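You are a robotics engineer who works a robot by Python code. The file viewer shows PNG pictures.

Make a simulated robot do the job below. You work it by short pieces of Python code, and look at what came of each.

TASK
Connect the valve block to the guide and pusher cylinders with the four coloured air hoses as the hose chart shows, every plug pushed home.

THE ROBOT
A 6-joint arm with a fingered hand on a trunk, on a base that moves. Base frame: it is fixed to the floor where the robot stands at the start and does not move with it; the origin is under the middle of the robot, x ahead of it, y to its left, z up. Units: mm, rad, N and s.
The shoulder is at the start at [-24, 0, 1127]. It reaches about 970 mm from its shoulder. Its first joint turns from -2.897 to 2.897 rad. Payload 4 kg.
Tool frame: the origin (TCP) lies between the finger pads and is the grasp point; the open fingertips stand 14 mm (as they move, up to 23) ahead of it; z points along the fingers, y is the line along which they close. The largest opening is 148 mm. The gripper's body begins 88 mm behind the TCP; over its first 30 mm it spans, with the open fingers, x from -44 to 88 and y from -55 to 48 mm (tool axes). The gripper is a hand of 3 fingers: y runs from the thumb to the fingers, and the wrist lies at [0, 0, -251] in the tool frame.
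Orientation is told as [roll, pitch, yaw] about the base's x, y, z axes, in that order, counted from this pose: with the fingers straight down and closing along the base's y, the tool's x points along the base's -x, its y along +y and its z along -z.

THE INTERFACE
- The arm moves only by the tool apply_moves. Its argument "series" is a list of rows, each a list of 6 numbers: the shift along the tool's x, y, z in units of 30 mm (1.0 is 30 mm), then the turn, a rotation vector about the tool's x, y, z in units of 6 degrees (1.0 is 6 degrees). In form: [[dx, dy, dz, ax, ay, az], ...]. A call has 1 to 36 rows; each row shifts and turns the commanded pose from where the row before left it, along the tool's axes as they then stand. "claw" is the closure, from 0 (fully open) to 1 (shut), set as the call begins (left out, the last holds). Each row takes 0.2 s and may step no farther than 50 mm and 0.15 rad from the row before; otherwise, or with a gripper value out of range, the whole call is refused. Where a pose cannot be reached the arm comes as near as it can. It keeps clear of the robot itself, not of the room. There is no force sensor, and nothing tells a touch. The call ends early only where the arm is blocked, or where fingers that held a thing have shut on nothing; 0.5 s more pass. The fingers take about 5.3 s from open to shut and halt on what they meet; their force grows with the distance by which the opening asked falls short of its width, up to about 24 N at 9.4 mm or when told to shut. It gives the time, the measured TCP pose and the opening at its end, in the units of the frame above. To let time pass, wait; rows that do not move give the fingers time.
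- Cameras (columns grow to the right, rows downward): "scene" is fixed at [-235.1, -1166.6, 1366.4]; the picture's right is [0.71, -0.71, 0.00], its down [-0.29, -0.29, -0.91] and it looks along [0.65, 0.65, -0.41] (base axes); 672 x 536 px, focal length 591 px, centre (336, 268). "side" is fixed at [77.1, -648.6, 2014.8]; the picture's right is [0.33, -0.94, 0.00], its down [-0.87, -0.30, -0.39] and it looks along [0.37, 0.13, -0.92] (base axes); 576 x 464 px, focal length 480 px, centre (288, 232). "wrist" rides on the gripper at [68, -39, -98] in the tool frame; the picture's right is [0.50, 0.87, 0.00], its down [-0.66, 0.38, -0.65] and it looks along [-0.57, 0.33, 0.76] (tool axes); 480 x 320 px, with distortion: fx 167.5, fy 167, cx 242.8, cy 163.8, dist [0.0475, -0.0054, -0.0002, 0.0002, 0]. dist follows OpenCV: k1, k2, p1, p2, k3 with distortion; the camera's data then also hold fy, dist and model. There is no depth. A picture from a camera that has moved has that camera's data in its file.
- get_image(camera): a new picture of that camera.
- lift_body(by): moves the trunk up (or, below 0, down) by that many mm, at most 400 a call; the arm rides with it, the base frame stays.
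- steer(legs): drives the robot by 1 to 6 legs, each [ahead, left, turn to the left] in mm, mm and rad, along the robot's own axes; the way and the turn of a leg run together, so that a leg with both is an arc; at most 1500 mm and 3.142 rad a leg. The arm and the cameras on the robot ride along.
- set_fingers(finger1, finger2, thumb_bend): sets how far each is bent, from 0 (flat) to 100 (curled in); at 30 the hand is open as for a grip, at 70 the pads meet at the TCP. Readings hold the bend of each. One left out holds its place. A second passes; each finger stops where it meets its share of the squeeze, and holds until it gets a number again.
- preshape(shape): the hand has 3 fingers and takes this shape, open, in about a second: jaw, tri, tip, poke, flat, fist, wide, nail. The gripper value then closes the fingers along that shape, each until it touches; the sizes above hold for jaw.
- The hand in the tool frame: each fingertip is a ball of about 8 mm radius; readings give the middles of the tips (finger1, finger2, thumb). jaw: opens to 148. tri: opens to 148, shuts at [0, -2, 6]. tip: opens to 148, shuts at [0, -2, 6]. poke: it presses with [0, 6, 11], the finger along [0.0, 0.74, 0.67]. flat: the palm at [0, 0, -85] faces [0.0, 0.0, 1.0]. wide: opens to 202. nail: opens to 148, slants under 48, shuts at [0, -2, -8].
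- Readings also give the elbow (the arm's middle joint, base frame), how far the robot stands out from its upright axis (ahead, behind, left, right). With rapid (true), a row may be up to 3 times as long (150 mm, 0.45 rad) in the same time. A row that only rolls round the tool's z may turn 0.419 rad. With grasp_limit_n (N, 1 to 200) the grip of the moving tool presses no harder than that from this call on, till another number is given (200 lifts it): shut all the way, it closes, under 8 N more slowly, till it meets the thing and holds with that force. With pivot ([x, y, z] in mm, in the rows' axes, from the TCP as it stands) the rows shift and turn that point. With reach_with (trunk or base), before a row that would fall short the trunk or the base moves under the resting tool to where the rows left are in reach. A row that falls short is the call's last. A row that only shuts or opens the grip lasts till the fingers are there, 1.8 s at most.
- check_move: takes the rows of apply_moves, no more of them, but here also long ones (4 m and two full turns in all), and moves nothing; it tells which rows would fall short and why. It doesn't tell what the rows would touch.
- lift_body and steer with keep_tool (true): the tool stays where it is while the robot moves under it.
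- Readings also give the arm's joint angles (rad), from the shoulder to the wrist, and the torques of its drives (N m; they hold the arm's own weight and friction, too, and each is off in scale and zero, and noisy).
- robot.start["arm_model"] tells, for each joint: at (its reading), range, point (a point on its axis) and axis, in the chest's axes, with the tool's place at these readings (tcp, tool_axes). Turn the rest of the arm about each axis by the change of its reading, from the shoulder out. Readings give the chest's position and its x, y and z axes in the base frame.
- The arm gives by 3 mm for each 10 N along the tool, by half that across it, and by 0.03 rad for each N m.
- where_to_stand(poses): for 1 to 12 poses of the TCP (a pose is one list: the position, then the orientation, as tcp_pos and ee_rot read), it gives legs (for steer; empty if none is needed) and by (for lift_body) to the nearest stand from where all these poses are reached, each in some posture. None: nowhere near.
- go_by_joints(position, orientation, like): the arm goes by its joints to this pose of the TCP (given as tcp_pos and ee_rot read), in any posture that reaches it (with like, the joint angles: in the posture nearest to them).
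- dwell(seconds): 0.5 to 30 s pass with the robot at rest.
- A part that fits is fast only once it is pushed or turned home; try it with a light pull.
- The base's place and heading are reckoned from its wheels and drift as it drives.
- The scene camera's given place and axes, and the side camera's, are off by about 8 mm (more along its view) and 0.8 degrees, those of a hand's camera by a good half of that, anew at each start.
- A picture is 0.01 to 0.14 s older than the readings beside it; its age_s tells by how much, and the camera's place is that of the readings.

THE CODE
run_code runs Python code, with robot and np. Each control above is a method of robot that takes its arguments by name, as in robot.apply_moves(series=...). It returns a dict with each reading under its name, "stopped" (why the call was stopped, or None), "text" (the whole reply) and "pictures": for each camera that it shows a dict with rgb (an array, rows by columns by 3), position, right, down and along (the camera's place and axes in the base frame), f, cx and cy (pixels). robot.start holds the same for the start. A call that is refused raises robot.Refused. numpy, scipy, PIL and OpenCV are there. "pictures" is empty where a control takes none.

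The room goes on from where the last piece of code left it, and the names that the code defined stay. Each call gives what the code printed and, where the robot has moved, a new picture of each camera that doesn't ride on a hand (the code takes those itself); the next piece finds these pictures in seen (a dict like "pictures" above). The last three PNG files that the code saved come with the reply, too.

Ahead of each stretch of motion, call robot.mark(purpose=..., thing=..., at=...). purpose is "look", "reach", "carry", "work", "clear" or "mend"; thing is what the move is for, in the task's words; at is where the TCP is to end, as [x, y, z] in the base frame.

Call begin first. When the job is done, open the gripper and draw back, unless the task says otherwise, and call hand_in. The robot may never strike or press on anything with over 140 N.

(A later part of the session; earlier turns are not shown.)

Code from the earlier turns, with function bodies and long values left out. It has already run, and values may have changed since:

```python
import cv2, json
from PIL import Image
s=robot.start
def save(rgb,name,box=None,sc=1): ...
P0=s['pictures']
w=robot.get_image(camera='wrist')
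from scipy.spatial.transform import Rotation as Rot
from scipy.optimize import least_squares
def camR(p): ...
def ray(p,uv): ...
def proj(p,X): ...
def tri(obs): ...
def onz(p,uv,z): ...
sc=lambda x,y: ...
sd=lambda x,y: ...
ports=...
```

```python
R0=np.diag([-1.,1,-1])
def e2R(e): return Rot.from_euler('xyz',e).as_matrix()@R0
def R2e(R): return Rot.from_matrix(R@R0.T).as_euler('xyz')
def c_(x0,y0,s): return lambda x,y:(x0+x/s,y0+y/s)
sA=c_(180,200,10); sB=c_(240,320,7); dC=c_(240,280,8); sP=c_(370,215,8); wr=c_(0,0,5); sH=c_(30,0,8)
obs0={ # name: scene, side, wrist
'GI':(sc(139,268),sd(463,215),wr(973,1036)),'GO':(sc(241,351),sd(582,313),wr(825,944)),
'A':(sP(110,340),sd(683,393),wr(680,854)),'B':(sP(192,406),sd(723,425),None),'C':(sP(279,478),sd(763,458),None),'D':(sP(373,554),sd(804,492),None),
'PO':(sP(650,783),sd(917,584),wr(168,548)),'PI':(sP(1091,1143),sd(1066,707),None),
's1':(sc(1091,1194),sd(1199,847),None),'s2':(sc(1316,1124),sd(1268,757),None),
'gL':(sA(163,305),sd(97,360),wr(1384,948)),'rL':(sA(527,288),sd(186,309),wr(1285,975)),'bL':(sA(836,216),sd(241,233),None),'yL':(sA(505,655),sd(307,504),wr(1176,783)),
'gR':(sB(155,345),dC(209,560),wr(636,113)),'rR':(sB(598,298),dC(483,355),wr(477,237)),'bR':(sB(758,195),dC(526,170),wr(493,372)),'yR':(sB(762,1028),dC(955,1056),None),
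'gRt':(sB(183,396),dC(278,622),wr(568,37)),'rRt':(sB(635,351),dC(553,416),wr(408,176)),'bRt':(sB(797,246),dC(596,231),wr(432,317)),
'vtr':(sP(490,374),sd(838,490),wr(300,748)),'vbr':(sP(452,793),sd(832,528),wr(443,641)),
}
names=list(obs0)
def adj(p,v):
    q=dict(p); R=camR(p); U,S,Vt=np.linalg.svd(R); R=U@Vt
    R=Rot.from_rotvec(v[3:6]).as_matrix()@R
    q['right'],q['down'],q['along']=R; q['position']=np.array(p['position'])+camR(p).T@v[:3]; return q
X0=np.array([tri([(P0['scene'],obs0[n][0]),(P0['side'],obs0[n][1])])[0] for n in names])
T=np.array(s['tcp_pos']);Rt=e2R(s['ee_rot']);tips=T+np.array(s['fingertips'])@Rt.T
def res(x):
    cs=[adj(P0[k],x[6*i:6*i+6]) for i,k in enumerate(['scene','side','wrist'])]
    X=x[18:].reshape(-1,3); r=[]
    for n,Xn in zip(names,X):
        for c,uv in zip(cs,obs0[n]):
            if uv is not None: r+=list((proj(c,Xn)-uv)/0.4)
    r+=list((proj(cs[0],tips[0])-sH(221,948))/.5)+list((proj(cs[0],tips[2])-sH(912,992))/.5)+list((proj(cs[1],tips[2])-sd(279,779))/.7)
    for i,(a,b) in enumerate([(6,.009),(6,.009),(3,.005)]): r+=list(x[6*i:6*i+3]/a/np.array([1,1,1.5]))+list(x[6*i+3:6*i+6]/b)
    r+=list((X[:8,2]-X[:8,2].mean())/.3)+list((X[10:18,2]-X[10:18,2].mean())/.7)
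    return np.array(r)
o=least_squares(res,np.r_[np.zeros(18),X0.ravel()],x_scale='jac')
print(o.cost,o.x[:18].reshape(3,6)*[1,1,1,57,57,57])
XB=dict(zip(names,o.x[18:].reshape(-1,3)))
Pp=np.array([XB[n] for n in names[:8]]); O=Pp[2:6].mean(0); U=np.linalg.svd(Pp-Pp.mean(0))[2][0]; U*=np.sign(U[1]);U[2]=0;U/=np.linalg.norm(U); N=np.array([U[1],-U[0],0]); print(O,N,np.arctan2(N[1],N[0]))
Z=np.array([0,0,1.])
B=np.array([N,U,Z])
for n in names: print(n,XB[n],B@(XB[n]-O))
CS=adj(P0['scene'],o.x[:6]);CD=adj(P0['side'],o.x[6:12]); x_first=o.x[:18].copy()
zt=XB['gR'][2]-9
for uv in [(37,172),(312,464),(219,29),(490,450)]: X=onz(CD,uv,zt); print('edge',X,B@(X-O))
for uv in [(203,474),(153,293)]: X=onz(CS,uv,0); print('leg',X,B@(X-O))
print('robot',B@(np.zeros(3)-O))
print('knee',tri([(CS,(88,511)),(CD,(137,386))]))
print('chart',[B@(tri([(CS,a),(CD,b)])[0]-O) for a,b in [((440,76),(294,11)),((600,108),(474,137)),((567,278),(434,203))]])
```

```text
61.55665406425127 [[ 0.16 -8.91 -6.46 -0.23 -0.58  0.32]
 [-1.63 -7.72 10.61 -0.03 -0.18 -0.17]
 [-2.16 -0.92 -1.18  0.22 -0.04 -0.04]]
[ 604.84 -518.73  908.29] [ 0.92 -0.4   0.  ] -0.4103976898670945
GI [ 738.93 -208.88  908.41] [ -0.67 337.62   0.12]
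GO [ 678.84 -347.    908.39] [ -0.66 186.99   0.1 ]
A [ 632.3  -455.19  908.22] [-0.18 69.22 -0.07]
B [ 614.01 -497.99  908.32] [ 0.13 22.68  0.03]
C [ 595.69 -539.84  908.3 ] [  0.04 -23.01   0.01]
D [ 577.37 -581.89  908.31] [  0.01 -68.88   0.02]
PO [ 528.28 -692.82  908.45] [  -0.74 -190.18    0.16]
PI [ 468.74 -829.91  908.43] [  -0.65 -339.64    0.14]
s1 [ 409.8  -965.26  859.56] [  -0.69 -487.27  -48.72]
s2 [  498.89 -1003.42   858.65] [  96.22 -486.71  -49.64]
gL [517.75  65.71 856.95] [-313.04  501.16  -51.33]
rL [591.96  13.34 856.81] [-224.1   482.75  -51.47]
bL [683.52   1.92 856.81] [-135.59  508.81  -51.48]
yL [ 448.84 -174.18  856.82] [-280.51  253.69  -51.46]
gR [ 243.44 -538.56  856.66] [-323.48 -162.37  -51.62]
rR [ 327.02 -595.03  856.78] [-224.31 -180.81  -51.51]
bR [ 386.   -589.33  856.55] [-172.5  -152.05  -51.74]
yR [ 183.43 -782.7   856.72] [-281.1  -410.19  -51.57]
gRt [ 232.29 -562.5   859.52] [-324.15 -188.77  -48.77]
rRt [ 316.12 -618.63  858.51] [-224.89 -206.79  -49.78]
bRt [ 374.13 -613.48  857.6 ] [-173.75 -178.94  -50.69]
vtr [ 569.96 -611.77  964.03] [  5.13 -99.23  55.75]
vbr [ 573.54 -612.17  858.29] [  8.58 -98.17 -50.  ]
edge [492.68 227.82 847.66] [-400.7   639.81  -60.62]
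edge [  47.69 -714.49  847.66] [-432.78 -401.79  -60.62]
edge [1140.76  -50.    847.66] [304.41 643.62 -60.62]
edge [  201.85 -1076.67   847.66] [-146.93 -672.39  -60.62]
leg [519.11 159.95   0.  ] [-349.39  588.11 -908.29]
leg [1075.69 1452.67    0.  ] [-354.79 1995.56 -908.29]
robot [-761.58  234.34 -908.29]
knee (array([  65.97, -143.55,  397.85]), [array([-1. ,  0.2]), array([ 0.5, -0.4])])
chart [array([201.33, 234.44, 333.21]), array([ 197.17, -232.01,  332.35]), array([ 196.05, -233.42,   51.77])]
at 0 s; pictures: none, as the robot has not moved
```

```python
AM=s['arm_model']; q_at=np.array(AM['at']); rng=np.array(AM['range']); JI=[0,1,3,4,5,6]
def fk(q):
    R=np.eye(3);t=np.zeros(3)
    for i in JI:
        a=np.array(AM['axis'][i]);a=a/np.linalg.norm(a);p=np.array(AM['point'][i]);Ri=Rot.from_rotvec(a*(q[i]-q_at[i])).as_matrix()
        t=t+R@(p-Ri@p);R=R@Ri
    return R@np.array(AM['tcp'])+t,R@np.array(AM['tool_axes']).T
def ik(p,R,q0,cp,cR):
    pc=cR.T@(p-cp);Rc=cR.T@R
    def f(x):
        q=np.zeros(7);q[JI]=x;a,b=fk(q);return np.r_[a-pc,300*Rot.from_matrix(b@Rc.T).as_rotvec()]
    o=least_squares(f,np.array(q0)[JI],method='lm');q=np.zeros(7);q[JI]=o.x;return q,np.linalg.norm(o.fun)
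cp0=np.array(s['chest position']);cR0=np.array(s['chest axes']).T
print(cp0+cR0@fk(q_at)[0],cR0@fk(q_at)[1])
aT=np.array([np.cos(np.pi/6),.5,0]);zT=np.array([0,0,1.]);leftT=np.cross(aT,zT)
TH=np.radians(55)
def Gt(th=None):
    th=TH if th is None else th
    return np.array([aT*np.cos(th)+zT*np.sin(th),leftT,aT*np.sin(th)-zT*np.cos(th)]).T  # cols fwd,left,up in tool
def Rg(yaw,th=None): return Rot.from_euler('z',yaw).as_matrix()@Gt(th).T
pinT=-9.8*aT+6*zT
yawN=np.arctan2(N[1],N[0])
def W(n,u,z): return O+n*N+u*U+z*Z
tg=[('bR',-172,-145,-51,-90),('PO',-22,-188,0,0),('bL',-136,440,-51,90),('A',-22,69,0,0),('Apre',-90,69,10,0),('rR',-224,-175,-51,-90),('B',-22,23,0,0),('rL',-224,477,-51,90),('GI',-22,338,0,0),('yL',-280,248,-51,90),('C',-22,-23,0,0),('yR',-281,-404,-51,-90),('PI',-22,-338,0,0),('gR',-323,-156,-51,-90),('D',-22,-69,0,0),('gL',-313,495,-51,90),('GO',-22,188,0,0)]
for st in [(-730,30),(-730,80)]:
    Rb=Rot.from_euler('z',yawN).as_matrix();b=W(st[0],st[1],-O[2]);cp=b+Rb@cp0;cR=Rb@cR0
    print(st,b)
    for nm,n,u,z,y in tg:
        R=Rg(yawN+np.radians(y));p=W(n,u,z)-R@pinT
        q,e=ik(p,R,[0,.8,0,1.5,np.radians(y)*-0.0,-.5,1.05],cp,cR);print(nm,q,round(e,1))
```

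```text
[ 177.84 -295.   1228.74] [[-1. -0.  0.]
 [-0.  1.  0.]
 [-0. -0. -1.]]
(-730, 30) [ -52.57 -199.97    0.  ]
bR [-0.05  0.95  0.    1.43  1.99 -1.12  0.34] 0.0
PO [ 0.39  0.83  0.    1.52 -0.93 -0.44  1.74] 0.0
bL [-0.31  1.11  0.    1.06 -1.93 -0.94  2.11] 0.0
A [-0.07  0.75  0.    1.7   0.16 -0.4   0.93] 0.0
Apre [-0.08  0.62  0.    1.96  0.14 -0.54  0.96] 0.0
rR [ 0.    0.86  0.    1.66  1.89 -1.04  0.47] 0.0
B [ 0.02  0.75  0.    1.71 -0.04 -0.4   1.07] 0.0
rL [-0.42  0.96  0.    1.43 -1.7  -0.81  1.85] 0.0
GI [-0.52  0.92  0.    1.33  1.29 -0.48  0.05] 0.0
yL [-0.02  0.78  0.    1.88 -1.79 -0.99  1.47] 0.0
C [ 0.1   0.75  0.    1.7  -0.23 -0.4   1.21] 0.0
yR [ 0.45  0.87  0.    1.68  1.53 -0.79  0.46] 0.0
PI [ 0.61  1.01  0.    1.14 -1.53 -0.53  2.27] 0.0
gR [-0.04  0.74  0.    2.03  1.77 -0.99  0.76] 0.0
D [ 0.19  0.76  0.    1.67 -0.43 -0.41  1.36] 0.0
gL [-0.52  0.85  0.    1.74 -1.42 -0.75  1.57] 0.0
GO [-0.29  0.79  0.    1.61  0.67 -0.42  0.56] 0.0
(-730, 80) [ -32.62 -154.12    0.  ]
bR [ 0.04  0.95  0.    1.43  1.94 -1.06  0.31] 0.0
PO [ 0.47  0.88  0.    1.42 -1.14 -0.46  1.91] 0.0
bL [-0.24  1.07  0.    1.14 -1.93 -0.98  2.03] 0.0
A [ 0.02  0.75  0.    1.71 -0.05 -0.4   1.08] 0.0
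Apre [ 0.03  0.62  0.    1.97 -0.05 -0.54  1.07] 0.0
rR [ 0.1   0.86  0.    1.65  1.82 -0.99  0.45] 0.0
B [ 0.11  0.75  0.    1.7  -0.25 -0.4   1.23] 0.0
rL [-0.34  0.92  0.    1.52 -1.71 -0.85  1.78] 0.0
GI [-0.45  0.87  0.    1.45  1.09 -0.45  0.23] 0.0
yL [ 0.08  0.79  0.    1.87 -1.87 -1.04  1.46] 0.0
C [ 0.19  0.76  0.    1.67 -0.44 -0.41  1.37] 0.0
yR [ 0.53  0.91  0.    1.58  1.52 -0.74  0.38] 0.0
PI [ 0.67  1.11  0.    0.94 -1.73 -0.59  2.46] 0.0
gR [ 0.07  0.74  0.    2.03  1.67 -0.95  0.75] 0.0
D [ 0.28  0.79  0.    1.62 -0.64 -0.42  1.52] 0.0
gL [-0.43  0.81  0.    1.83 -1.45 -0.8   1.51] 0.0
GO [-0.2   0.77  0.    1.66  0.45 -0.41  0.72] 0.0
at 0 s; pictures: none, as the robot has not moved
```

```python
LOG=[]
def show(r):
    global cur
    cur=r
    print('t',r['time_s'],'tcp',r['tcp_pos'],r['ee_rot'],'stop',r['stopped'],'\n bend',r['bend'],r['fingertips'],'\n q',r['joint angles'],'tq',r['joint torques'])
    return r
robot.mark(purpose='reach',thing='blue hose',at=[179,-297,1229])
r=show(robot.steer(legs=[[-10,-211,-0.41]],keep_tool=True)); print(r['text'])
def snap(tag,cams=('wrist','scene','side')):
    d={'tag':tag,'r':{k:v for k,v in cur.items() if k!='pictures'}}
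    for c in cams: d[c]=robot.get_image(camera=c)['pictures'][c]
    LOG.append(d); print('snap',len(LOG)-1,tag); return d
d=snap('stand'); save(d['wrist']['rgb'],'a.png',None,3)
```

```text
t 2.1 tcp [177.2, -298.3, 1229.4] [0.001, 0.003, -0.002] stop None 
 bend [30.0, 30.0, 30.0] [[71.3, 41.7, 6.4], [-70.5, 41.3, 6.3], [0.2, -81.3, 6.3]] 
 q [0.826, -0.283, 0.0, 1.932, 0.094, 1.407, -2.536] tq [0.99, -5.69, 0.26, -8.01, 0.09, -0.08, -0.02]
time_s: 2.1
tcp_pos: [177.2, -298.3, 1229.4]
ee_rot: [0.001, 0.003, -0.002]
grip_width: 147.8
shape: jaw
bend: [30.0, 30.0, 30.0]
fingertips: [[71.3, 41.7, 6.4], [-70.5, 41.3, 6.3], [0.2, -81.3, 6.3]]
joint angles: [0.826, -0.283, 0.0, 1.932, 0.094, 1.407, -2.536]
joint torques: [0.99, -5.69, 0.26, -8.01, 0.09, -0.08, -0.02]
elbow: [-21.5, -14.2, 1499.9]
trunk travel left (down, up): [-276.0, 40.0]
robot x, y, heading: [-10.9, -65.3, -0.129]
stands out: [290.0, 277.0, 357.0, 296.0]
chest position: [-61.0, -57.9, 1131.0]
chest axes: [[0.9832, -0.128, -0.1304], [0.1291, 0.9916, -0.0004], [0.1293, -0.0164, 0.9915]]
cut short: leg 1
snap 0 stand
at 2 s; pictures: scene, side, a.png
```

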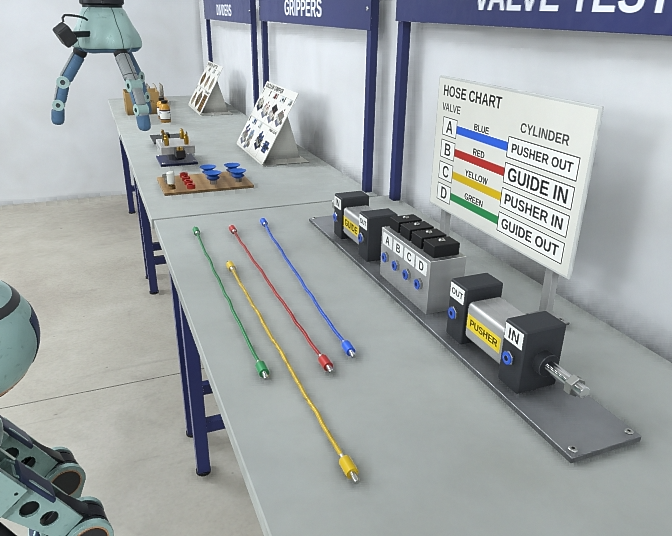

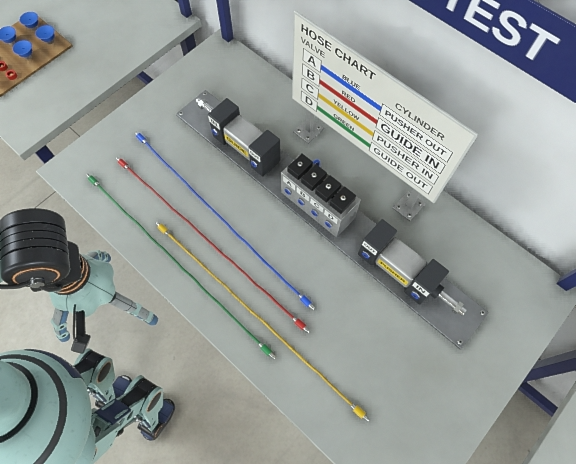

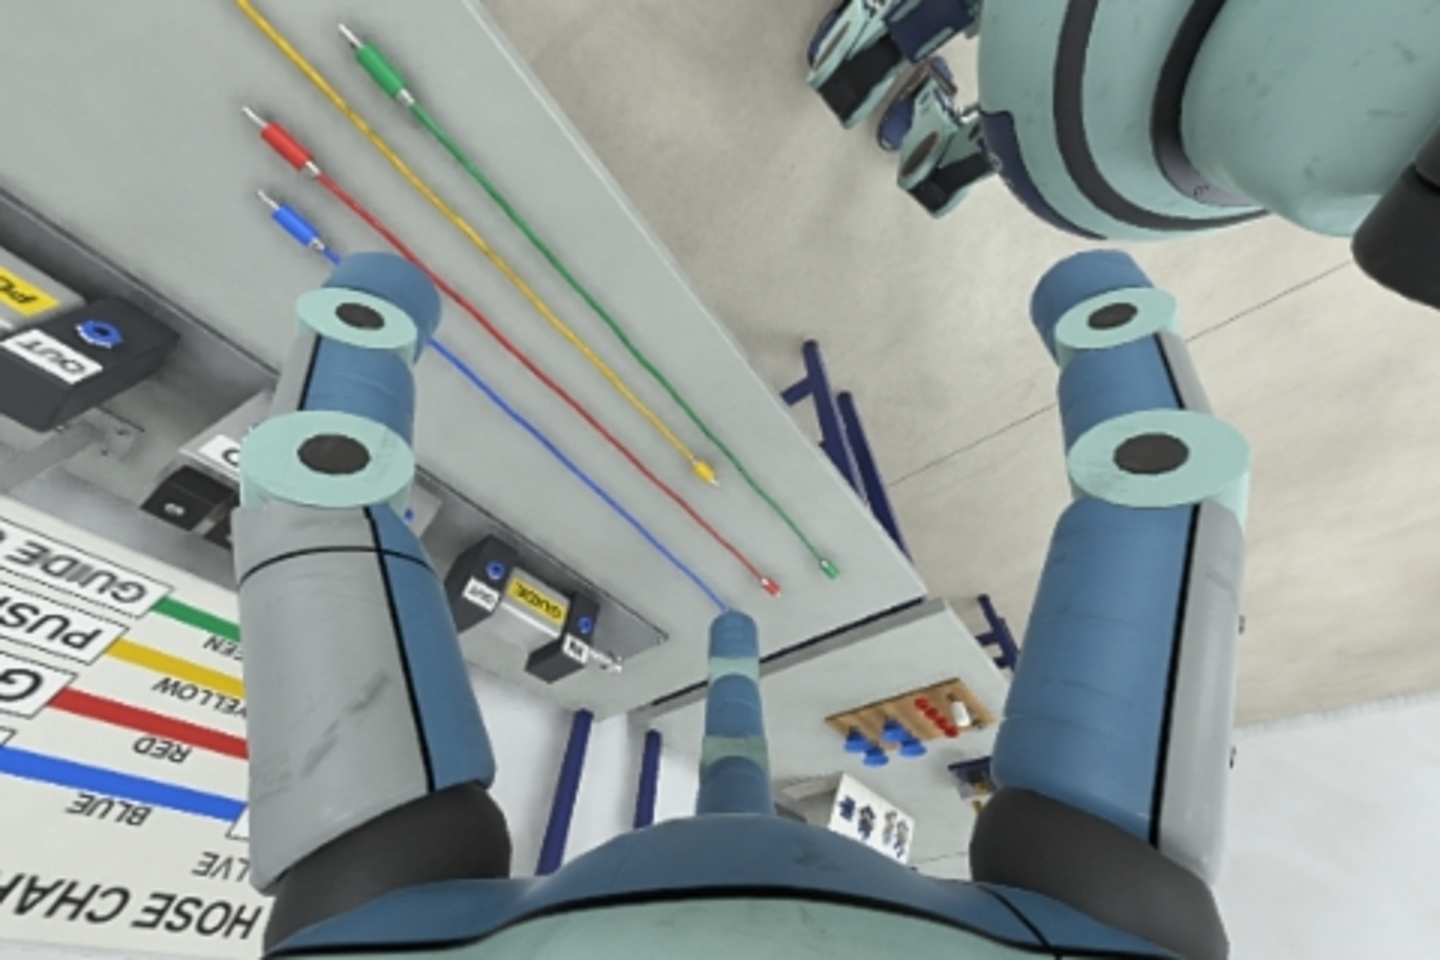

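```python
x,y,h=cur['robot x, y, heading']; goal=W(-730,30,0); dth=yawN-h
v=Rot.from_euler('z',-(h+dth/2)).apply([goal[0]-x,goal[1]-y,0]); print(v,dth)
pe=np.array([goal[0],goal[1],0])+Rot.from_euler('z',dth).apply(np.array(cur['tcp_pos'])-[x,y,0])
robot.mark(purpose='reach',thing='blue hose',at=[float(a) for a in pe])
r=show(robot.steer(legs=[[float(v[0]),float(v[1]),float(dth)]])); print(r['text'])
d=snap('stand'); save(d['wrist']['rgb'],'a.png',None,3)
```

```text
[  -4.28 -140.9     0.  ] -0.2813976898670945
t 4.1 tcp [66.5, -472.9, 1230.2] [0.002, 0.004, -0.28] stop None 
 bend [30.0, 30.0, 30.0] [[71.3, 41.7, 6.4], [-70.5, 41.3, 6.3], [0.2, -81.3, 6.3]] 
 q [0.827, -0.281, 0.0, 1.93, 0.096, 1.407, -2.536] tq [0.22, -6.14, 0.19, -7.37, -0.12, -0.2, 0.07]
time_s: 4.1
tcp_pos: [66.5, -472.9, 1230.2]
ee_rot: [0.002, 0.004, -0.28]
grip_width: 147.8
shape: jaw
bend: [30.0, 30.0, 30.0]
fingertips: [[71.3, 41.7, 6.4], [-70.5, 41.3, 6.3], [0.2, -81.3, 6.3]]
joint angles: [0.827, -0.281, 0.0, 1.93, 0.096, 1.407, -2.536]
joint torques: [0.22, -6.14, 0.19, -7.37, -0.12, -0.2, 0.07]
elbow: [-47.4, -146.5, 1504.8]
trunk travel left (down, up): [-276.0, 40.0]
robot x, y, heading: [-51.2, -202.9, -0.407]
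stands out: [290.0, 277.0, 357.0, 296.0]
chest position: [-97.3, -178.3, 1132.2]
chest axes: [[0.9107, -0.3919, -0.1308], [0.3952, 0.9186, -0.0006], [0.1204, -0.0512, 0.9914]]
snap 1 stand
at 4 s; pictures: scene, side, a.png
```

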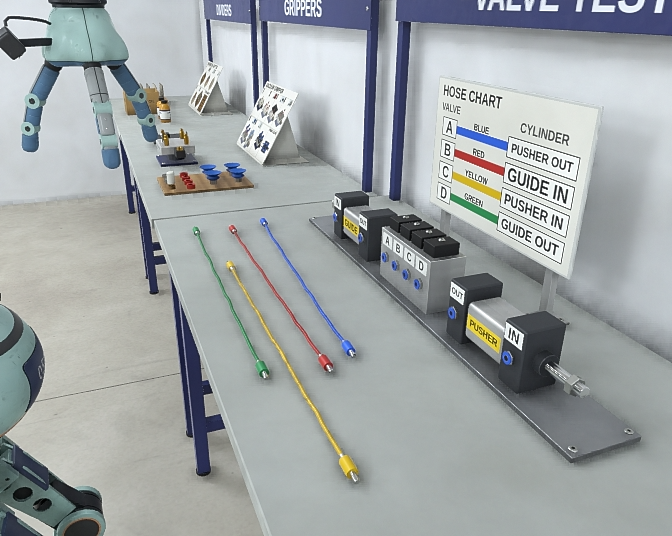

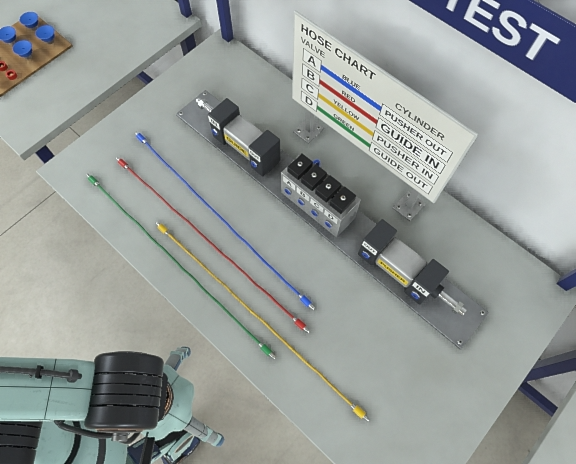

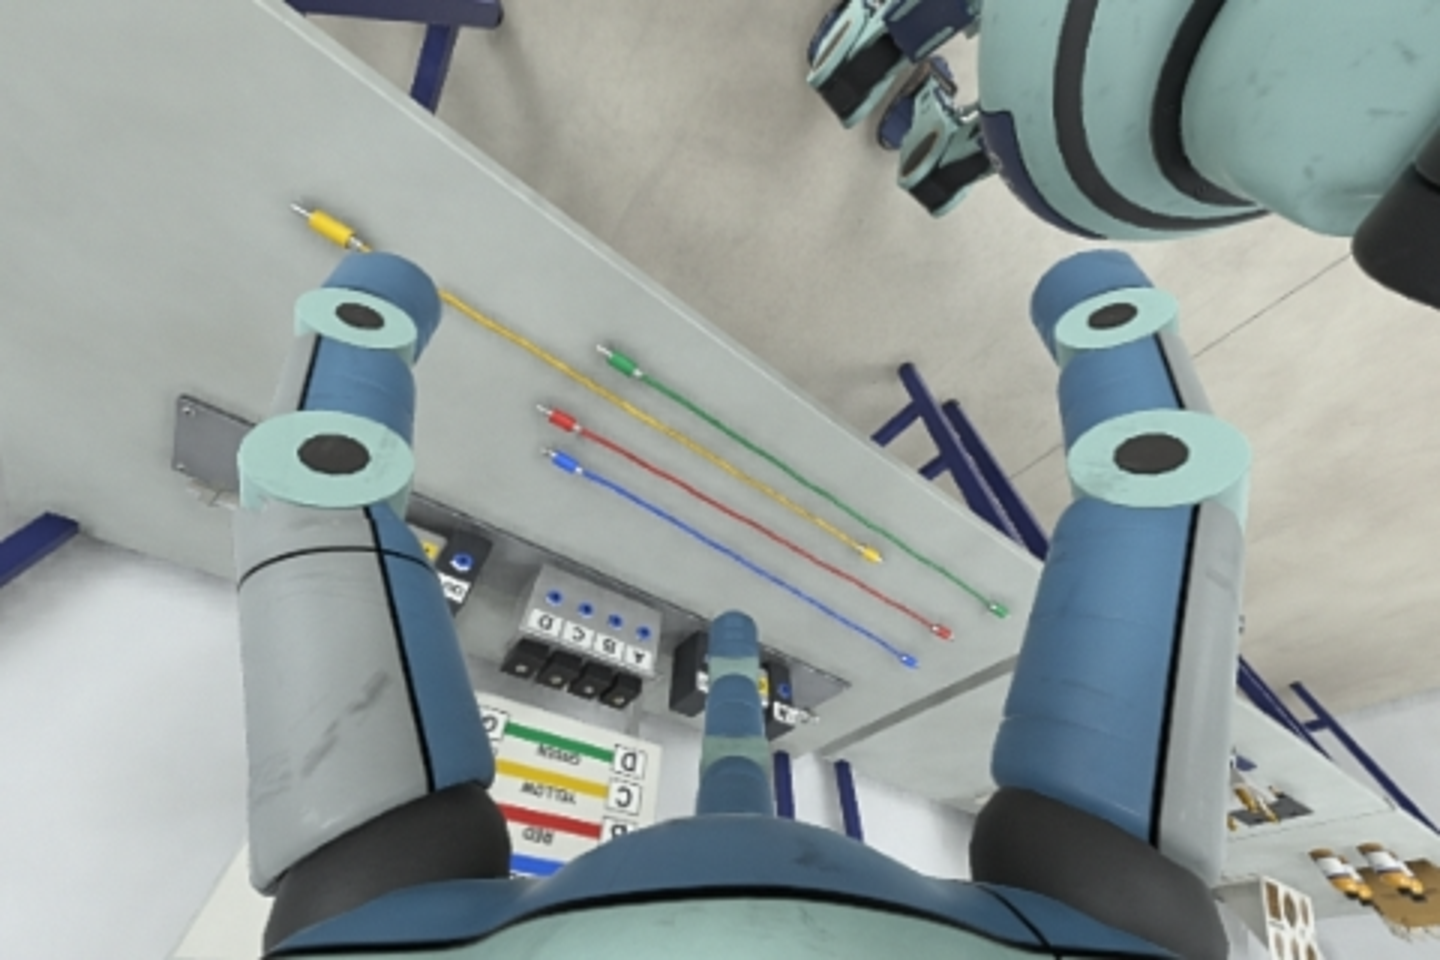

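```python
def chest(r=None):
    r=r or cur; return np.array(r['chest position']),np.array(r['chest axes']).T
def toB(X): return (np.array(X)-O)@B.T
R1=Rg(yawN+np.radians(-92));p1=W(-185,-135,80)-R1@pinT
q1,e=ik(p1,R1,[0,.8,0,1.5,1.9,-1,.4],*chest());print(q1,e,p1,R2e(R1))
q0=np.array(cur['joint angles']);cp,cR=chest()
for f in np.linspace(0,1,11):
    a,b=fk(q0+(q1-q0)*f);print(round(f,1),toB(cp+cR@a))
```

```text
[-0.06  0.69  0.    1.53  2.09 -1.23  0.19] 5.00303335023525e-13 [ 381.04 -569.35  999.76] [0.62 0.79 1.91]
0.0 [-511.91 -172.76  322.56]
0.1 [-400.96 -179.66  311.59]
0.2 [-298.31 -180.77  312.9 ]
0.3 [-210.52 -182.97  319.02]
0.4 [-141.53 -189.7   321.03]
0.5 [ -93.57 -200.15  311.15]
0.6 [ -67.99 -209.99  285.12]
0.7 [ -65.5  -213.09  243.43]
0.8 [ -85.88 -203.67  191.32]
0.9 [-127.16 -178.09  137.43]
1.0 [-184.98 -135.71   91.49]
at 4 s; pictures: none, as the robot has not moved
```

```python
L=lambda a:[float(x) for x in a]
robot.mark(purpose='reach',thing='blue hose plug',at=L(p1))
r=show(robot.go_by_joints(position=L(p1),orientation=L(R2e(R1)),like=L(q1))); print(r['text'])
d=snap('over bR'); save(d['wrist']['rgb'],'a.png',None,3)
```

```text
t 7.9 tcp [380.7, -570.1, 1000.2] [0.62, 0.79, 1.915] stop None 
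 bend [30.0, 30.0, 30.0] [[71.3, 41.7, 6.4], [-70.5, 41.3, 6.3], [0.2, -81.3, 6.3]] 
 q [-0.065, 0.682, 0.0, 1.527, 2.086, -1.23, 0.188] tq [0.46, -21.56, 0.37, -6.59, -0.62, -0.65, -0.01]
time_s: 7.9
tcp_pos: [380.7, -570.1, 1000.2]
ee_rot: [0.62, 0.79, 1.915]
grip_width: 147.8
shape: jaw
bend: [30.0, 30.0, 30.0]
fingertips: [[71.3, 41.7, 6.4], [-70.5, 41.3, 6.3], [0.2, -81.3, 6.3]]
joint angles: [-0.065, 0.682, 0.0, 1.527, 2.086, -1.23, 0.188]
joint torques: [0.46, -21.56, 0.37, -6.59, -0.62, -0.65, -0.01]
elbow: [210.8, -296.2, 1354.1]
trunk travel left (down, up): [-276.0, 40.0]
robot x, y, heading: [-51.4, -203.3, -0.407]
stands out: [639.0, 277.0, 356.0, 260.0]
chest position: [-97.6, -180.6, 1131.2]
chest axes: [[0.9107, -0.3919, -0.1308], [0.3953, 0.9185, 0.0], [0.1201, -0.0517, 0.9914]]
snap 2 over bR
at 8 s; pictures: scene, side, a.png
```

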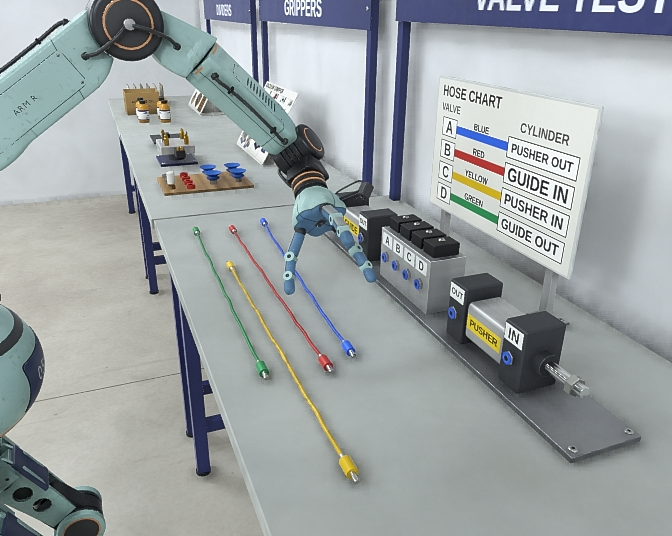

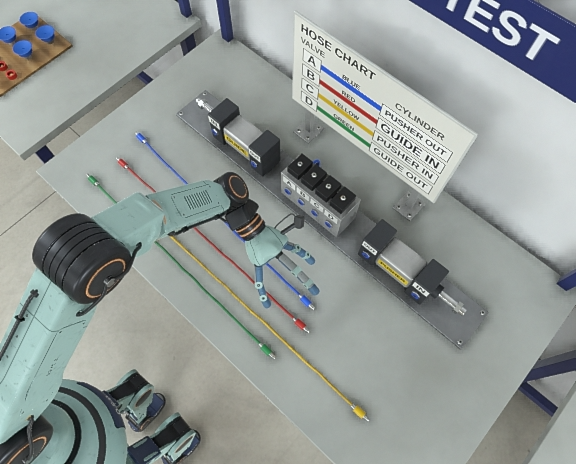

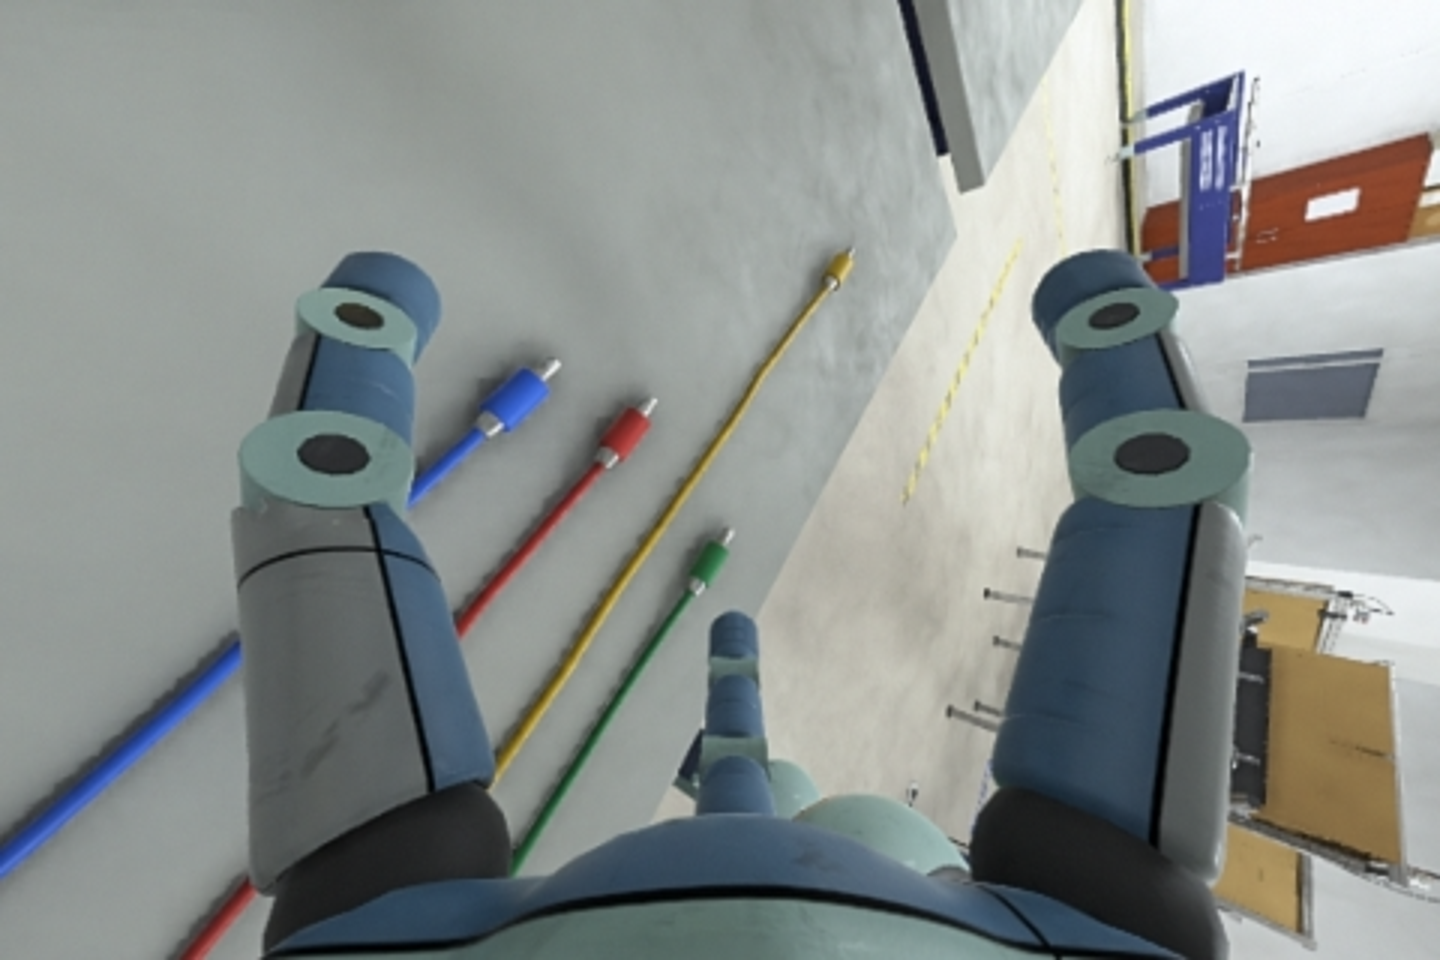

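```python
def chroma(rgb,col):
    a=rgb.astype(np.float32);R_,G_,B_=a[...,0],a[...,1],a[...,2]
    return {'b':B_-(R_+G_)/2,'r':R_-(G_+B_)/2,'g':G_-R_,'y':(R_+G_)/2-B_}[col]
def crop(p,c,half,s,marks=(),polys=()):
    x0=int(round(c[0]-half));y0=int(round(c[1]-half))
    im=np.array(Image.fromarray(p['rgb']).crop((x0,y0,x0+2*half,y0+2*half)).resize((2*half*s,2*half*s),Image.BICUBIC))
    for m in marks:
        cv2.drawMarker(im,(int((m[0]-x0)*s),int((m[1]-y0)*s)),(255,0,255),cv2.MARKER_CROSS,11,1)
    for pl in polys:
        cv2.polylines(im,[np.round(((np.array(pl)-[x0,y0])*s-.5)*16).astype(np.int32)],True,(255,0,255),1,cv2.LINE_AA,4)
    cv2.putText(im,f'{x0},{y0} x{s}',(3,14),0,.5,(255,255,0),1)
    return im
def grid(ims,nc,name):
    h=max(i.shape[0] for i in ims);w=max(i.shape[1] for i in ims);nr=-(-len(ims)//nc);G=np.zeros((nr*h,nc*w,3),np.uint8)
    for k,i in enumerate(ims): G[k//nc*h:k//nc*h+i.shape[0],k%nc*w:k%nc*w+i.shape[1]]=i
    Image.fromarray(G).save(name)
def pose(r): return np.array(r['tcp_pos']),e2R(r['ee_rot'])
for d in LOG:
    T,Rt=pose(d['r']);print(Rt.T@(d['wrist']['position']-T),np.round(camR(d['wrist'])@Rt,4).tolist())
d=LOG[2];T,Rt=pose(d['r']);tips=T+np.array(d['r']['fingertips'])@Rt.T
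ims=[crop(d['wrist'],proj(d['wrist'],t),30,8,[proj(d['wrist'],t)]) for t in tips]
ims+=[crop(d['wrist'],c,20,12) for c in [(172,132),(208,144),(236,188)]]
grid(ims,3,'a.png')
ims=[]
for d in LOG[1:3]:
    T,Rt=pose(d['r']);tips=T+np.array(d['r']['fingertips'])@Rt.T
    for k,C in (('scene',CS),('side',CD)):
        ims+=[crop(d[k],proj(C,t),15,10,[proj(C,t)]) for t in tips]
grid(ims,3,'b.png')
```

```text
[ 68.02 -38.84 -98.14] [[0.501, 0.8654, 0.0021], [-0.6542, 0.3804, -0.6538], [-0.5665, 0.3263, 0.7567]]
[ 68.43 -41.43 -96.71] [[0.4996, 0.8663, 0.0008], [-0.6558, 0.379, -0.6531], [-0.566, 0.3257, 0.7574]]
[ 66.49 -38.96 -96.71] [[0.5012, 0.8652, -0.001], [-0.6553, 0.3788, -0.6535], [-0.5651, 0.3282, 0.7569]]
at 8 s; pictures: a.png, b.png
```

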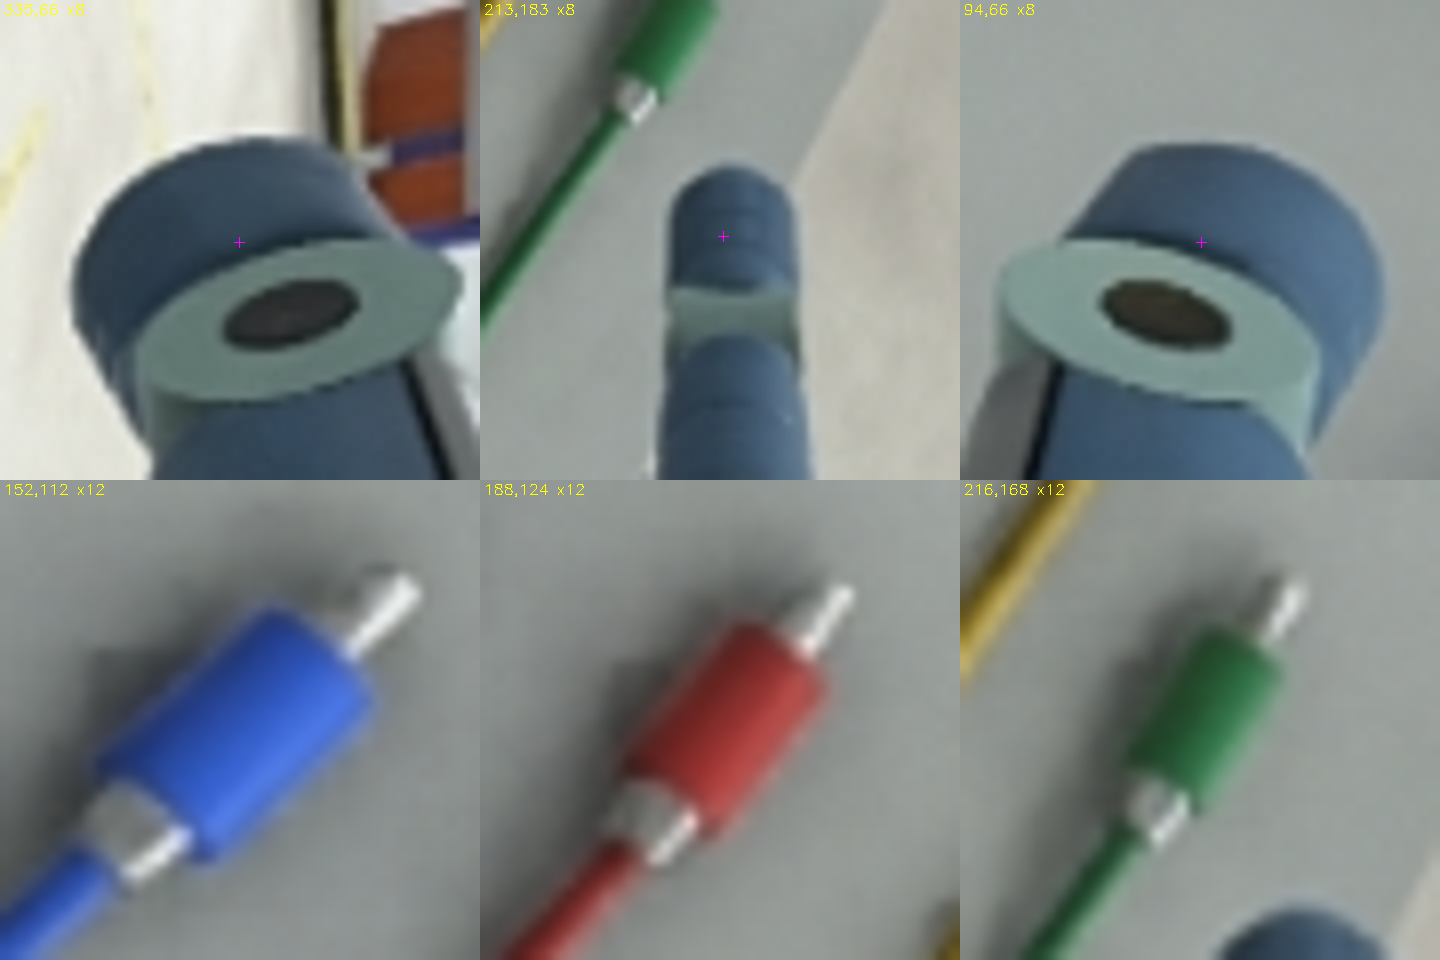

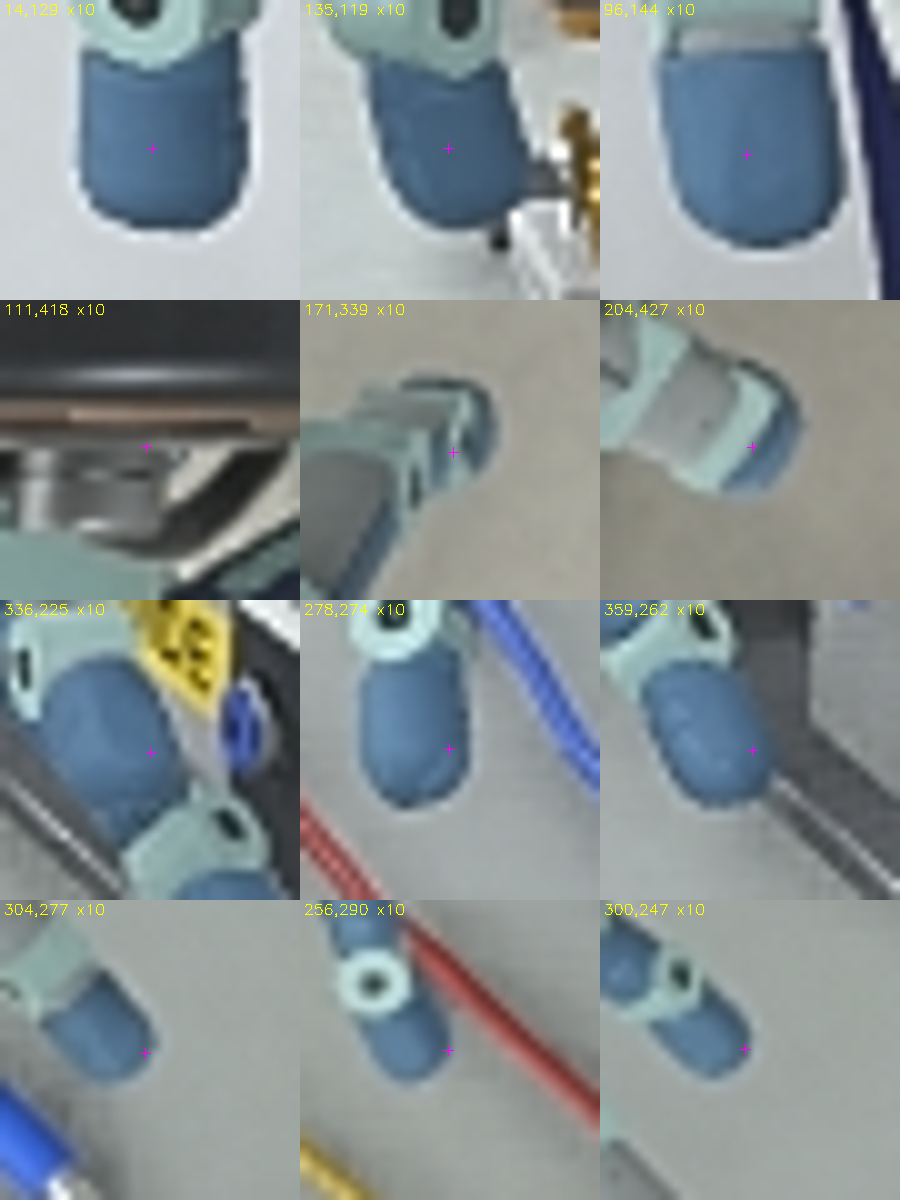

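```python
print(LOG[2]['wrist']['position'],camR(LOG[2]['wrist']).tolist())
for i in range(3):
    w=robot.get_image(camera='wrist');p=w['pictures']['wrist'];print(p['position'],camR(p).tolist(),np.abs(p['rgb'].astype(int)-LOG[2]['wrist']['rgb']).mean())
Cm=np.array([67.9,-39.2,-98.]); 
print('cmd',p1+R1@Cm)
T,Rt=pose(cur);print('read',T+Rt@Cm)
cp,cR=chest();a,b=fk(np.array(cur['joint angles']));print('fk',cp+cR@(a+b@Cm), cp+cR@a,p1)
print(robot.check_move(series=[[0,0,0,0,0,0]])['text'], p1+np.array(cur['fingertips'])@R1.T,T+np.array(cur['fingertips'])@Rt.T)
```

```text
[ 465.8 -547.  1086.9] [[-0.664, -0.2328, 0.7105], [-0.2687, 0.9611, 0.0638], [-0.6977, -0.1485, -0.7008]]
[ 465.8 -547.  1086.9] [[-0.664, -0.2328, 0.7105], [-0.2687, 0.9611, 0.0638], [-0.6977, -0.1485, -0.7008]] 0.8143728298611111
[ 465.8 -547.  1086.9] [[-0.664, -0.2328, 0.7105], [-0.2687, 0.9611, 0.0638], [-0.6977, -0.1485, -0.7008]] 24.879659288194443
[ 465.8 -547.  1086.9] [[-0.664, -0.2328, 0.7105], [-0.2687, 0.9611, 0.0638], [-0.6977, -0.1485, -0.7008]] 18.15300998263889
cmd [ 467.21 -546.44 1088.08]
read [ 466.8  -547.   1088.54]
fk [ 467.47 -547.05 1088.85] [ 381.39 -570.19 1000.5 ] [ 381.04 -569.35  999.76]
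every row is in reach
fingertips at the last pose, as now bent (base frame): [[359.0, -616.0, 1063.0], [325.0, -522.0, 963.0], [453.0, -583.0, 963.0]] [[ 357.96 -616.63 1063.74]
 [ 324.71 -522.5   963.04]
 [ 452.45 -583.42  962.99]] [[ 357.63 -617.33 1064.24]
 [ 324.35 -523.35  963.4 ]
 [ 452.14 -584.16  963.48]]
at 8 s; pictures: scene, side
```

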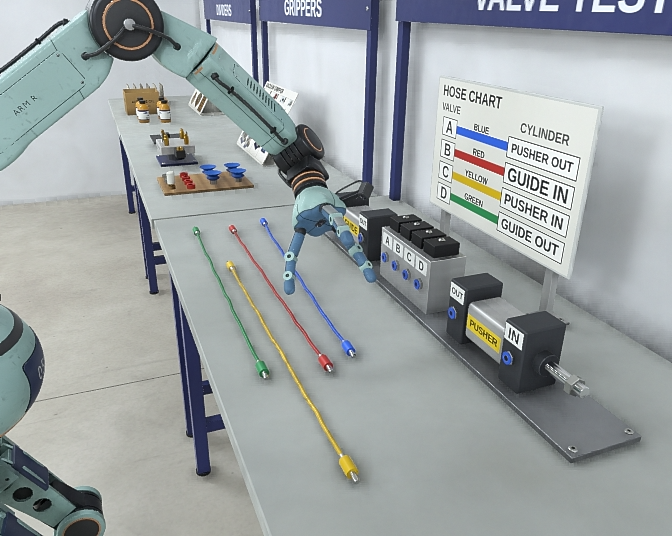

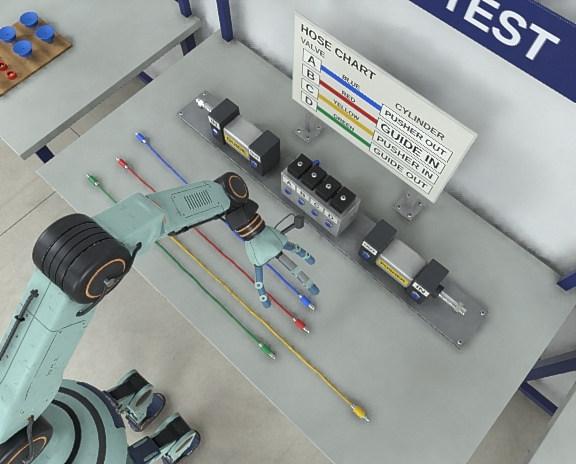

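```python
Rm0=np.array([[0.5,0.866,0],[-0.6552,0.3783,-0.6539],[-0.5663,0.327,0.7566]]);u_,_,v_=np.linalg.svd(Rm0);Rm0=u_@v_
def fused(d):
    r=d['r'];T,Rt=pose(r);cp,cR=chest(r);a,b=fk(np.array(r['joint angles']))
    Rc=camR(d['wrist']).T@Rm0
    R=Rot.from_matrix([Rt,Rc,cR@b]).mean([1,1.5,1]).as_matrix()
    Tc=d['wrist']['position']-R@Cm
    return (T+Tc+0.7*(cp+cR@a))/2.7,R
xm=np.zeros(6)
def wcam(T,R,v=None,rgb=None):
    v=xm if v is None else v
    q={k:P0['wrist'][k] for k in ('f','fy','cx','cy','dist')};q['rgb']=rgb
    M=Rot.from_rotvec(v[3:6]).as_matrix()@Rm0@R.T
    q['right'],q['down'],q['along']=M;q['position']=T+R@(Cm+Rm0.T@v[:3]);return q
w3=c_(0,0,3)
WOBS={1:{'GI':w3(784,690),'A':w3(643,633),'B':w3(615,621),'C':w3(586,609),'D':w3(554,597),'PO':w3(463,561),'s1':w3(188,409),'s2':w3(180,465),'yR':w3(330,229),'gR':w3(622,363),'rR':w3(562,420),'bR':w3(565,462),'yL':w3(872,554),'gL':w3(999,609),'rL':w3(942,632),'bL':w3(908,661)},
2:{'bR':(152+236/12,112+256/12),'rR':(188+244/12,124+252/12),'gR':(216+243/12,168+244/12),'yR':w3(839,270)}}
TOBS=[(1,'scene',0,(14+16.4,129+15.0)),(1,'scene',1,(135+15.4,119+15.8)),(1,'scene',2,(96+15.6,144+16.2)),(1,'side',2,(204+14.8,427+13.8)),(1,'side',1,(171+15,339+12.5)),
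(2,'scene',0,(336+12,225+15)),(2,'scene',1,(278+11.5,274+15.4)),(2,'scene',2,(359+12,262+15.3)),(2,'side',0,(304+11.3,277+13.8)),(2,'side',1,(256+11,290+14.2)),(2,'side',2,(300+11,247+13.9))]
def res(x):
    cs={k:adj(P0[k],x[6*i:6*i+6]) for i,k in enumerate(['scene','side'])}
    v=x[12:18];dr=x[18:21];Rd=Rot.from_euler('z',dr[2]).as_matrix();td=np.array([dr[0],dr[1],0])
    X=x[21:].reshape(-1,3);Xw=X@Rd.T+td;D=dict(zip(names,X));r=[]
    c0=wcam(np.array([177.7,-296.4,1229]),e2R([0,0,0]),v)
    for n,Xn in zip(names,Xw):
        for c,uv in zip((cs['scene'],cs['side'],c0),obs0[n]):
            if uv is not None: r+=list((proj(c,Xn)-uv)/(0.4 if len(n)<3 else 1.5))
    for i,ob in WOBS.items():
        c=wcam(*FP[i],v)
        for n,uv in ob.items(): r+=list((proj(c,D[n])-uv)/.4)
    for i,k,j,uv in TOBS:
        T,R=FP[i];t=Rd@(T+R@tipsN[j])+td;r+=list((proj(cs[k],t)-uv)/.5)
    c=wcam(np.zeros(3),np.eye(3),v);r+=list((proj(c,tipsN[1])-(213+252/8,183+227/8))/.4)
    for i,(a,b) in enumerate([(6,.009),(6,.009),(3,.005)]): r+=list(x[6*i:6*i+3]/a/np.array([1,1,1.5]))+list(x[6*i+3:6*i+6]/b)
    r+=list(dr/[8,8,.02])
    r+=list((X[:8,2]-X[:8,2].mean())/.3)+list((X[10:18,2]-X[10:18,2].mean())/.7)
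    return np.array(r)
tipsN=np.array([[70.7,40.8,6],[-70.7,40.8,6],[0,-81.7,6]])
FP={i:fused(d) for i,d in enumerate(LOG)}
o=least_squares(res,np.r_[np.zeros(21),X0.ravel()],x_scale='jac')
print(o.cost,o.x[:18].reshape(3,6)*[1,1,1,57,57,57],o.x[18:21]*[1,1,57])
def setup(o):
    global XB,O,U,N,B,CS,CD,xm,yawN
    XB=dict(zip(names,o.x[21:].reshape(-1,3)));xm=o.x[12:18].copy()
    Pp=np.array([XB[n] for n in names[:8]]); O=Pp[2:6].mean(0); U=np.linalg.svd(Pp-Pp.mean(0))[2][0]; U*=np.sign(U[1]);U[2]=0;U/=np.linalg.norm(U); N=np.array([U[1],-U[0],0]);B=np.array([N,U,Z]);yawN=np.arctan2(N[1],N[0])
    dr=o.x[18:21];Rd=Rot.from_euler('z',dr[2]).as_matrix();td=np.array([dr[0],dr[1],0]);out=[]
    for i,k in enumerate(['scene','side']):
        c=adj(P0[k],o.x[6*i:6*i+6]);c['position']=Rd.T@(c['position']-td);c['right'],c['down'],c['along']=camR(c)@Rd;out.append(c)
    CS,CD=out
    print(O,yawN)
    for n in names: print(n,XB[n],toB(XB[n]))
setup(o);print(np.sort(np.abs(o.fun))[-10:],np.argsort(np.abs(o.fun))[-10:],len(o.fun))
```

```text
50.28737383828938 [[  1.28  -9.52 -12.69  -0.27  -0.72   0.58]
 [ -6.87  -4.09   7.09  -0.26  -0.64  -0.01]
 [ -0.55  -0.31  -1.78   0.17   0.47   0.05]] [-1.29  1.36  0.31]
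[ 605.36 -527.64  911.04] -0.41457559531106747
GI [ 740.75 -218.22  911.15] [ -0.71 337.74   0.11]
GO [ 680.18 -355.88  911.11] [ -0.7  187.34   0.07]
A [ 633.3  -464.    910.96] [-0.07 69.5  -0.08]
B [ 614.55 -507.    911.08] [ 0.09 22.59  0.04]
C [ 596.05 -548.71  911.05] [ -0.03 -23.04   0.01]
D [ 577.56 -590.84  911.08] [  0.01 -69.05   0.04]
PO [ 528.22 -701.39  911.2 ] [  -0.62 -190.11    0.16]
PI [ 467.63 -838.72  911.17] [  -0.76 -340.21    0.13]
s1 [ 408.41 -974.33  861.58] [  -0.34 -488.19  -49.46]
s2 [  496.36 -1013.57   862.17] [  95.96 -488.67  -48.87]
gL [520.18  56.68 858.09] [-313.33  500.5   -52.95]
rL [594.68   4.36 858.07] [-224.07  482.63  -52.97]
bL [686.67  -7.43 858.15] [-135.12  508.89  -52.89]
yL [ 450.69 -181.47  857.92] [-281.01  254.54  -53.12]
gR [ 243.55 -544.63  857.47] [-324.32 -161.3   -53.57]
rR [ 327.2  -601.81  857.82] [-224.73 -179.94  -53.22]
bR [ 386.14 -596.63  857.9 ] [-172.87 -151.45  -53.14]
yR [ 181.97 -789.97  857.92] [-281.86 -410.65  -53.12]
gRt [ 232.31 -568.62  859.77] [-324.95 -187.78  -51.27]
rRt [ 316.02 -625.68  859.51] [-225.34 -206.28  -51.53]
bRt [ 374.25 -620.93  858.9 ] [-173.96 -178.49  -52.14]
vtr [ 570.25 -619.97  966.65] [  5.05 -98.65  55.61]
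vbr [ 574.11 -621.05  860.73] [  9.02 -98.08 -50.31]
[1.55 1.59 1.6  1.66 1.66 1.98 2.1  2.2  2.37 2.51] [113 187 173 202 174 137 180  16 169 171] 223
at 8 s; pictures: none, as the robot has not moved
```

```python
from scipy.spatial.transform import Slerp
from scipy.interpolate import PchipInterpolator
CMD=[p1.copy(),R1.copy()]
def rows_for(wps,vmax=30,wmax=.11,nmin=1):
    ps=[CMD[0]]+[np.array(w[0],float) for w in wps];Rs=Rot.from_matrix([CMD[1]]+[w[1] for w in wps])
    seg=[max(np.linalg.norm(ps[i+1]-ps[i])/vmax,(Rs[i].inv()*Rs[i+1]).magnitude()/wmax,1e-3) for i in range(len(wps))]
    t=np.r_[0,np.cumsum(seg)];n=int(max(nmin,np.ceil(t[-1]*1.25)))
    f=np.arange(1,n+1)/n;f=f-0.5*np.sin(2*np.pi*f)/(2*np.pi);tt=np.clip(f*t[-1],0,t[-1])
    P=PchipInterpolator(t,np.array(ps))(tt);Q=Slerp(t,Rs)(tt).as_matrix()
    rows=[];p,R=CMD
    for a,b in zip(P,Q):
        rows.append(L(np.r_[R.T@(a-p)/30,Rot.from_matrix(R.T@b).as_rotvec()/np.radians(6)]));p,R=a,b
    return rows,P,Q
def go(wps,vmax=30,wmax=.11,nmin=1,**kw):
    rows,P,Q=rows_for(wps,vmax,wmax,nmin)
    assert len(rows)<=36,len(rows)
    r=robot.apply_moves(series=rows,**kw);CMD[0],CMD[1]=P[-1],Q[-1];show(r)
    T,R=pose(r);print(' rows',len(rows),'err(bench)',B@(T-CMD[0]),np.degrees(B@Rot.from_matrix(R@CMD[1].T).as_rotvec()))
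    ex=[l for l in r['text'].split('\n') if l.split(':')[0] not in s]
    if ex: print(ex)
    return r
def gp(X,yaw,th=None):
    R=Rg(yaw,th);return np.array(X)-R@pinT,R
yb=yawN+np.radians(-92);db=np.array([np.cos(yb),np.sin(yb),0])
g=gp(XB['bR']-8*db+35*Z,yb)
robot.mark(purpose='reach',thing='blue hose plug',at=L(g[0]))
go([g],vmax=12,claw=0.55)
d=snap('near bR');c=wcam(*fused(d),rgb=d['wrist']['rgb']);save(d['wrist']['rgb'],'a.png',None,3)
grid([crop(d['scene'],proj(CS,CMD[0]+20*Z),60,6),crop(d['side'],proj(CD,CMD[0]),45,8)],2,'b.png');print(proj(c,XB['bR'])*3)
```

```text
t 10.6 tcp [388.8, -589.0, 903.3] [0.622, 0.788, 1.909] stop None 
 bend [52.0, 52.0, 52.0] [[35.8, 21.1, 6.9], [-35.5, 20.0, 5.8], [0.8, -42.0, 6.2]] 
 q [-0.037, 0.892, 0.0, 1.428, 2.039, -1.164, 0.283] tq [0.01, -23.57, 0.28, -5.4, -0.59, -0.7, 0.06]
 rows 11 err(bench) [-0.89  0.76 -1.07] [-0.02  0.08 -0.13]
["joints allow a turn about the tool's z of: [2.618, -3.142]"]
snap 3 near bR
[643.34 446.44]
at 11 s; pictures: scene, side, a.png, b.png
```

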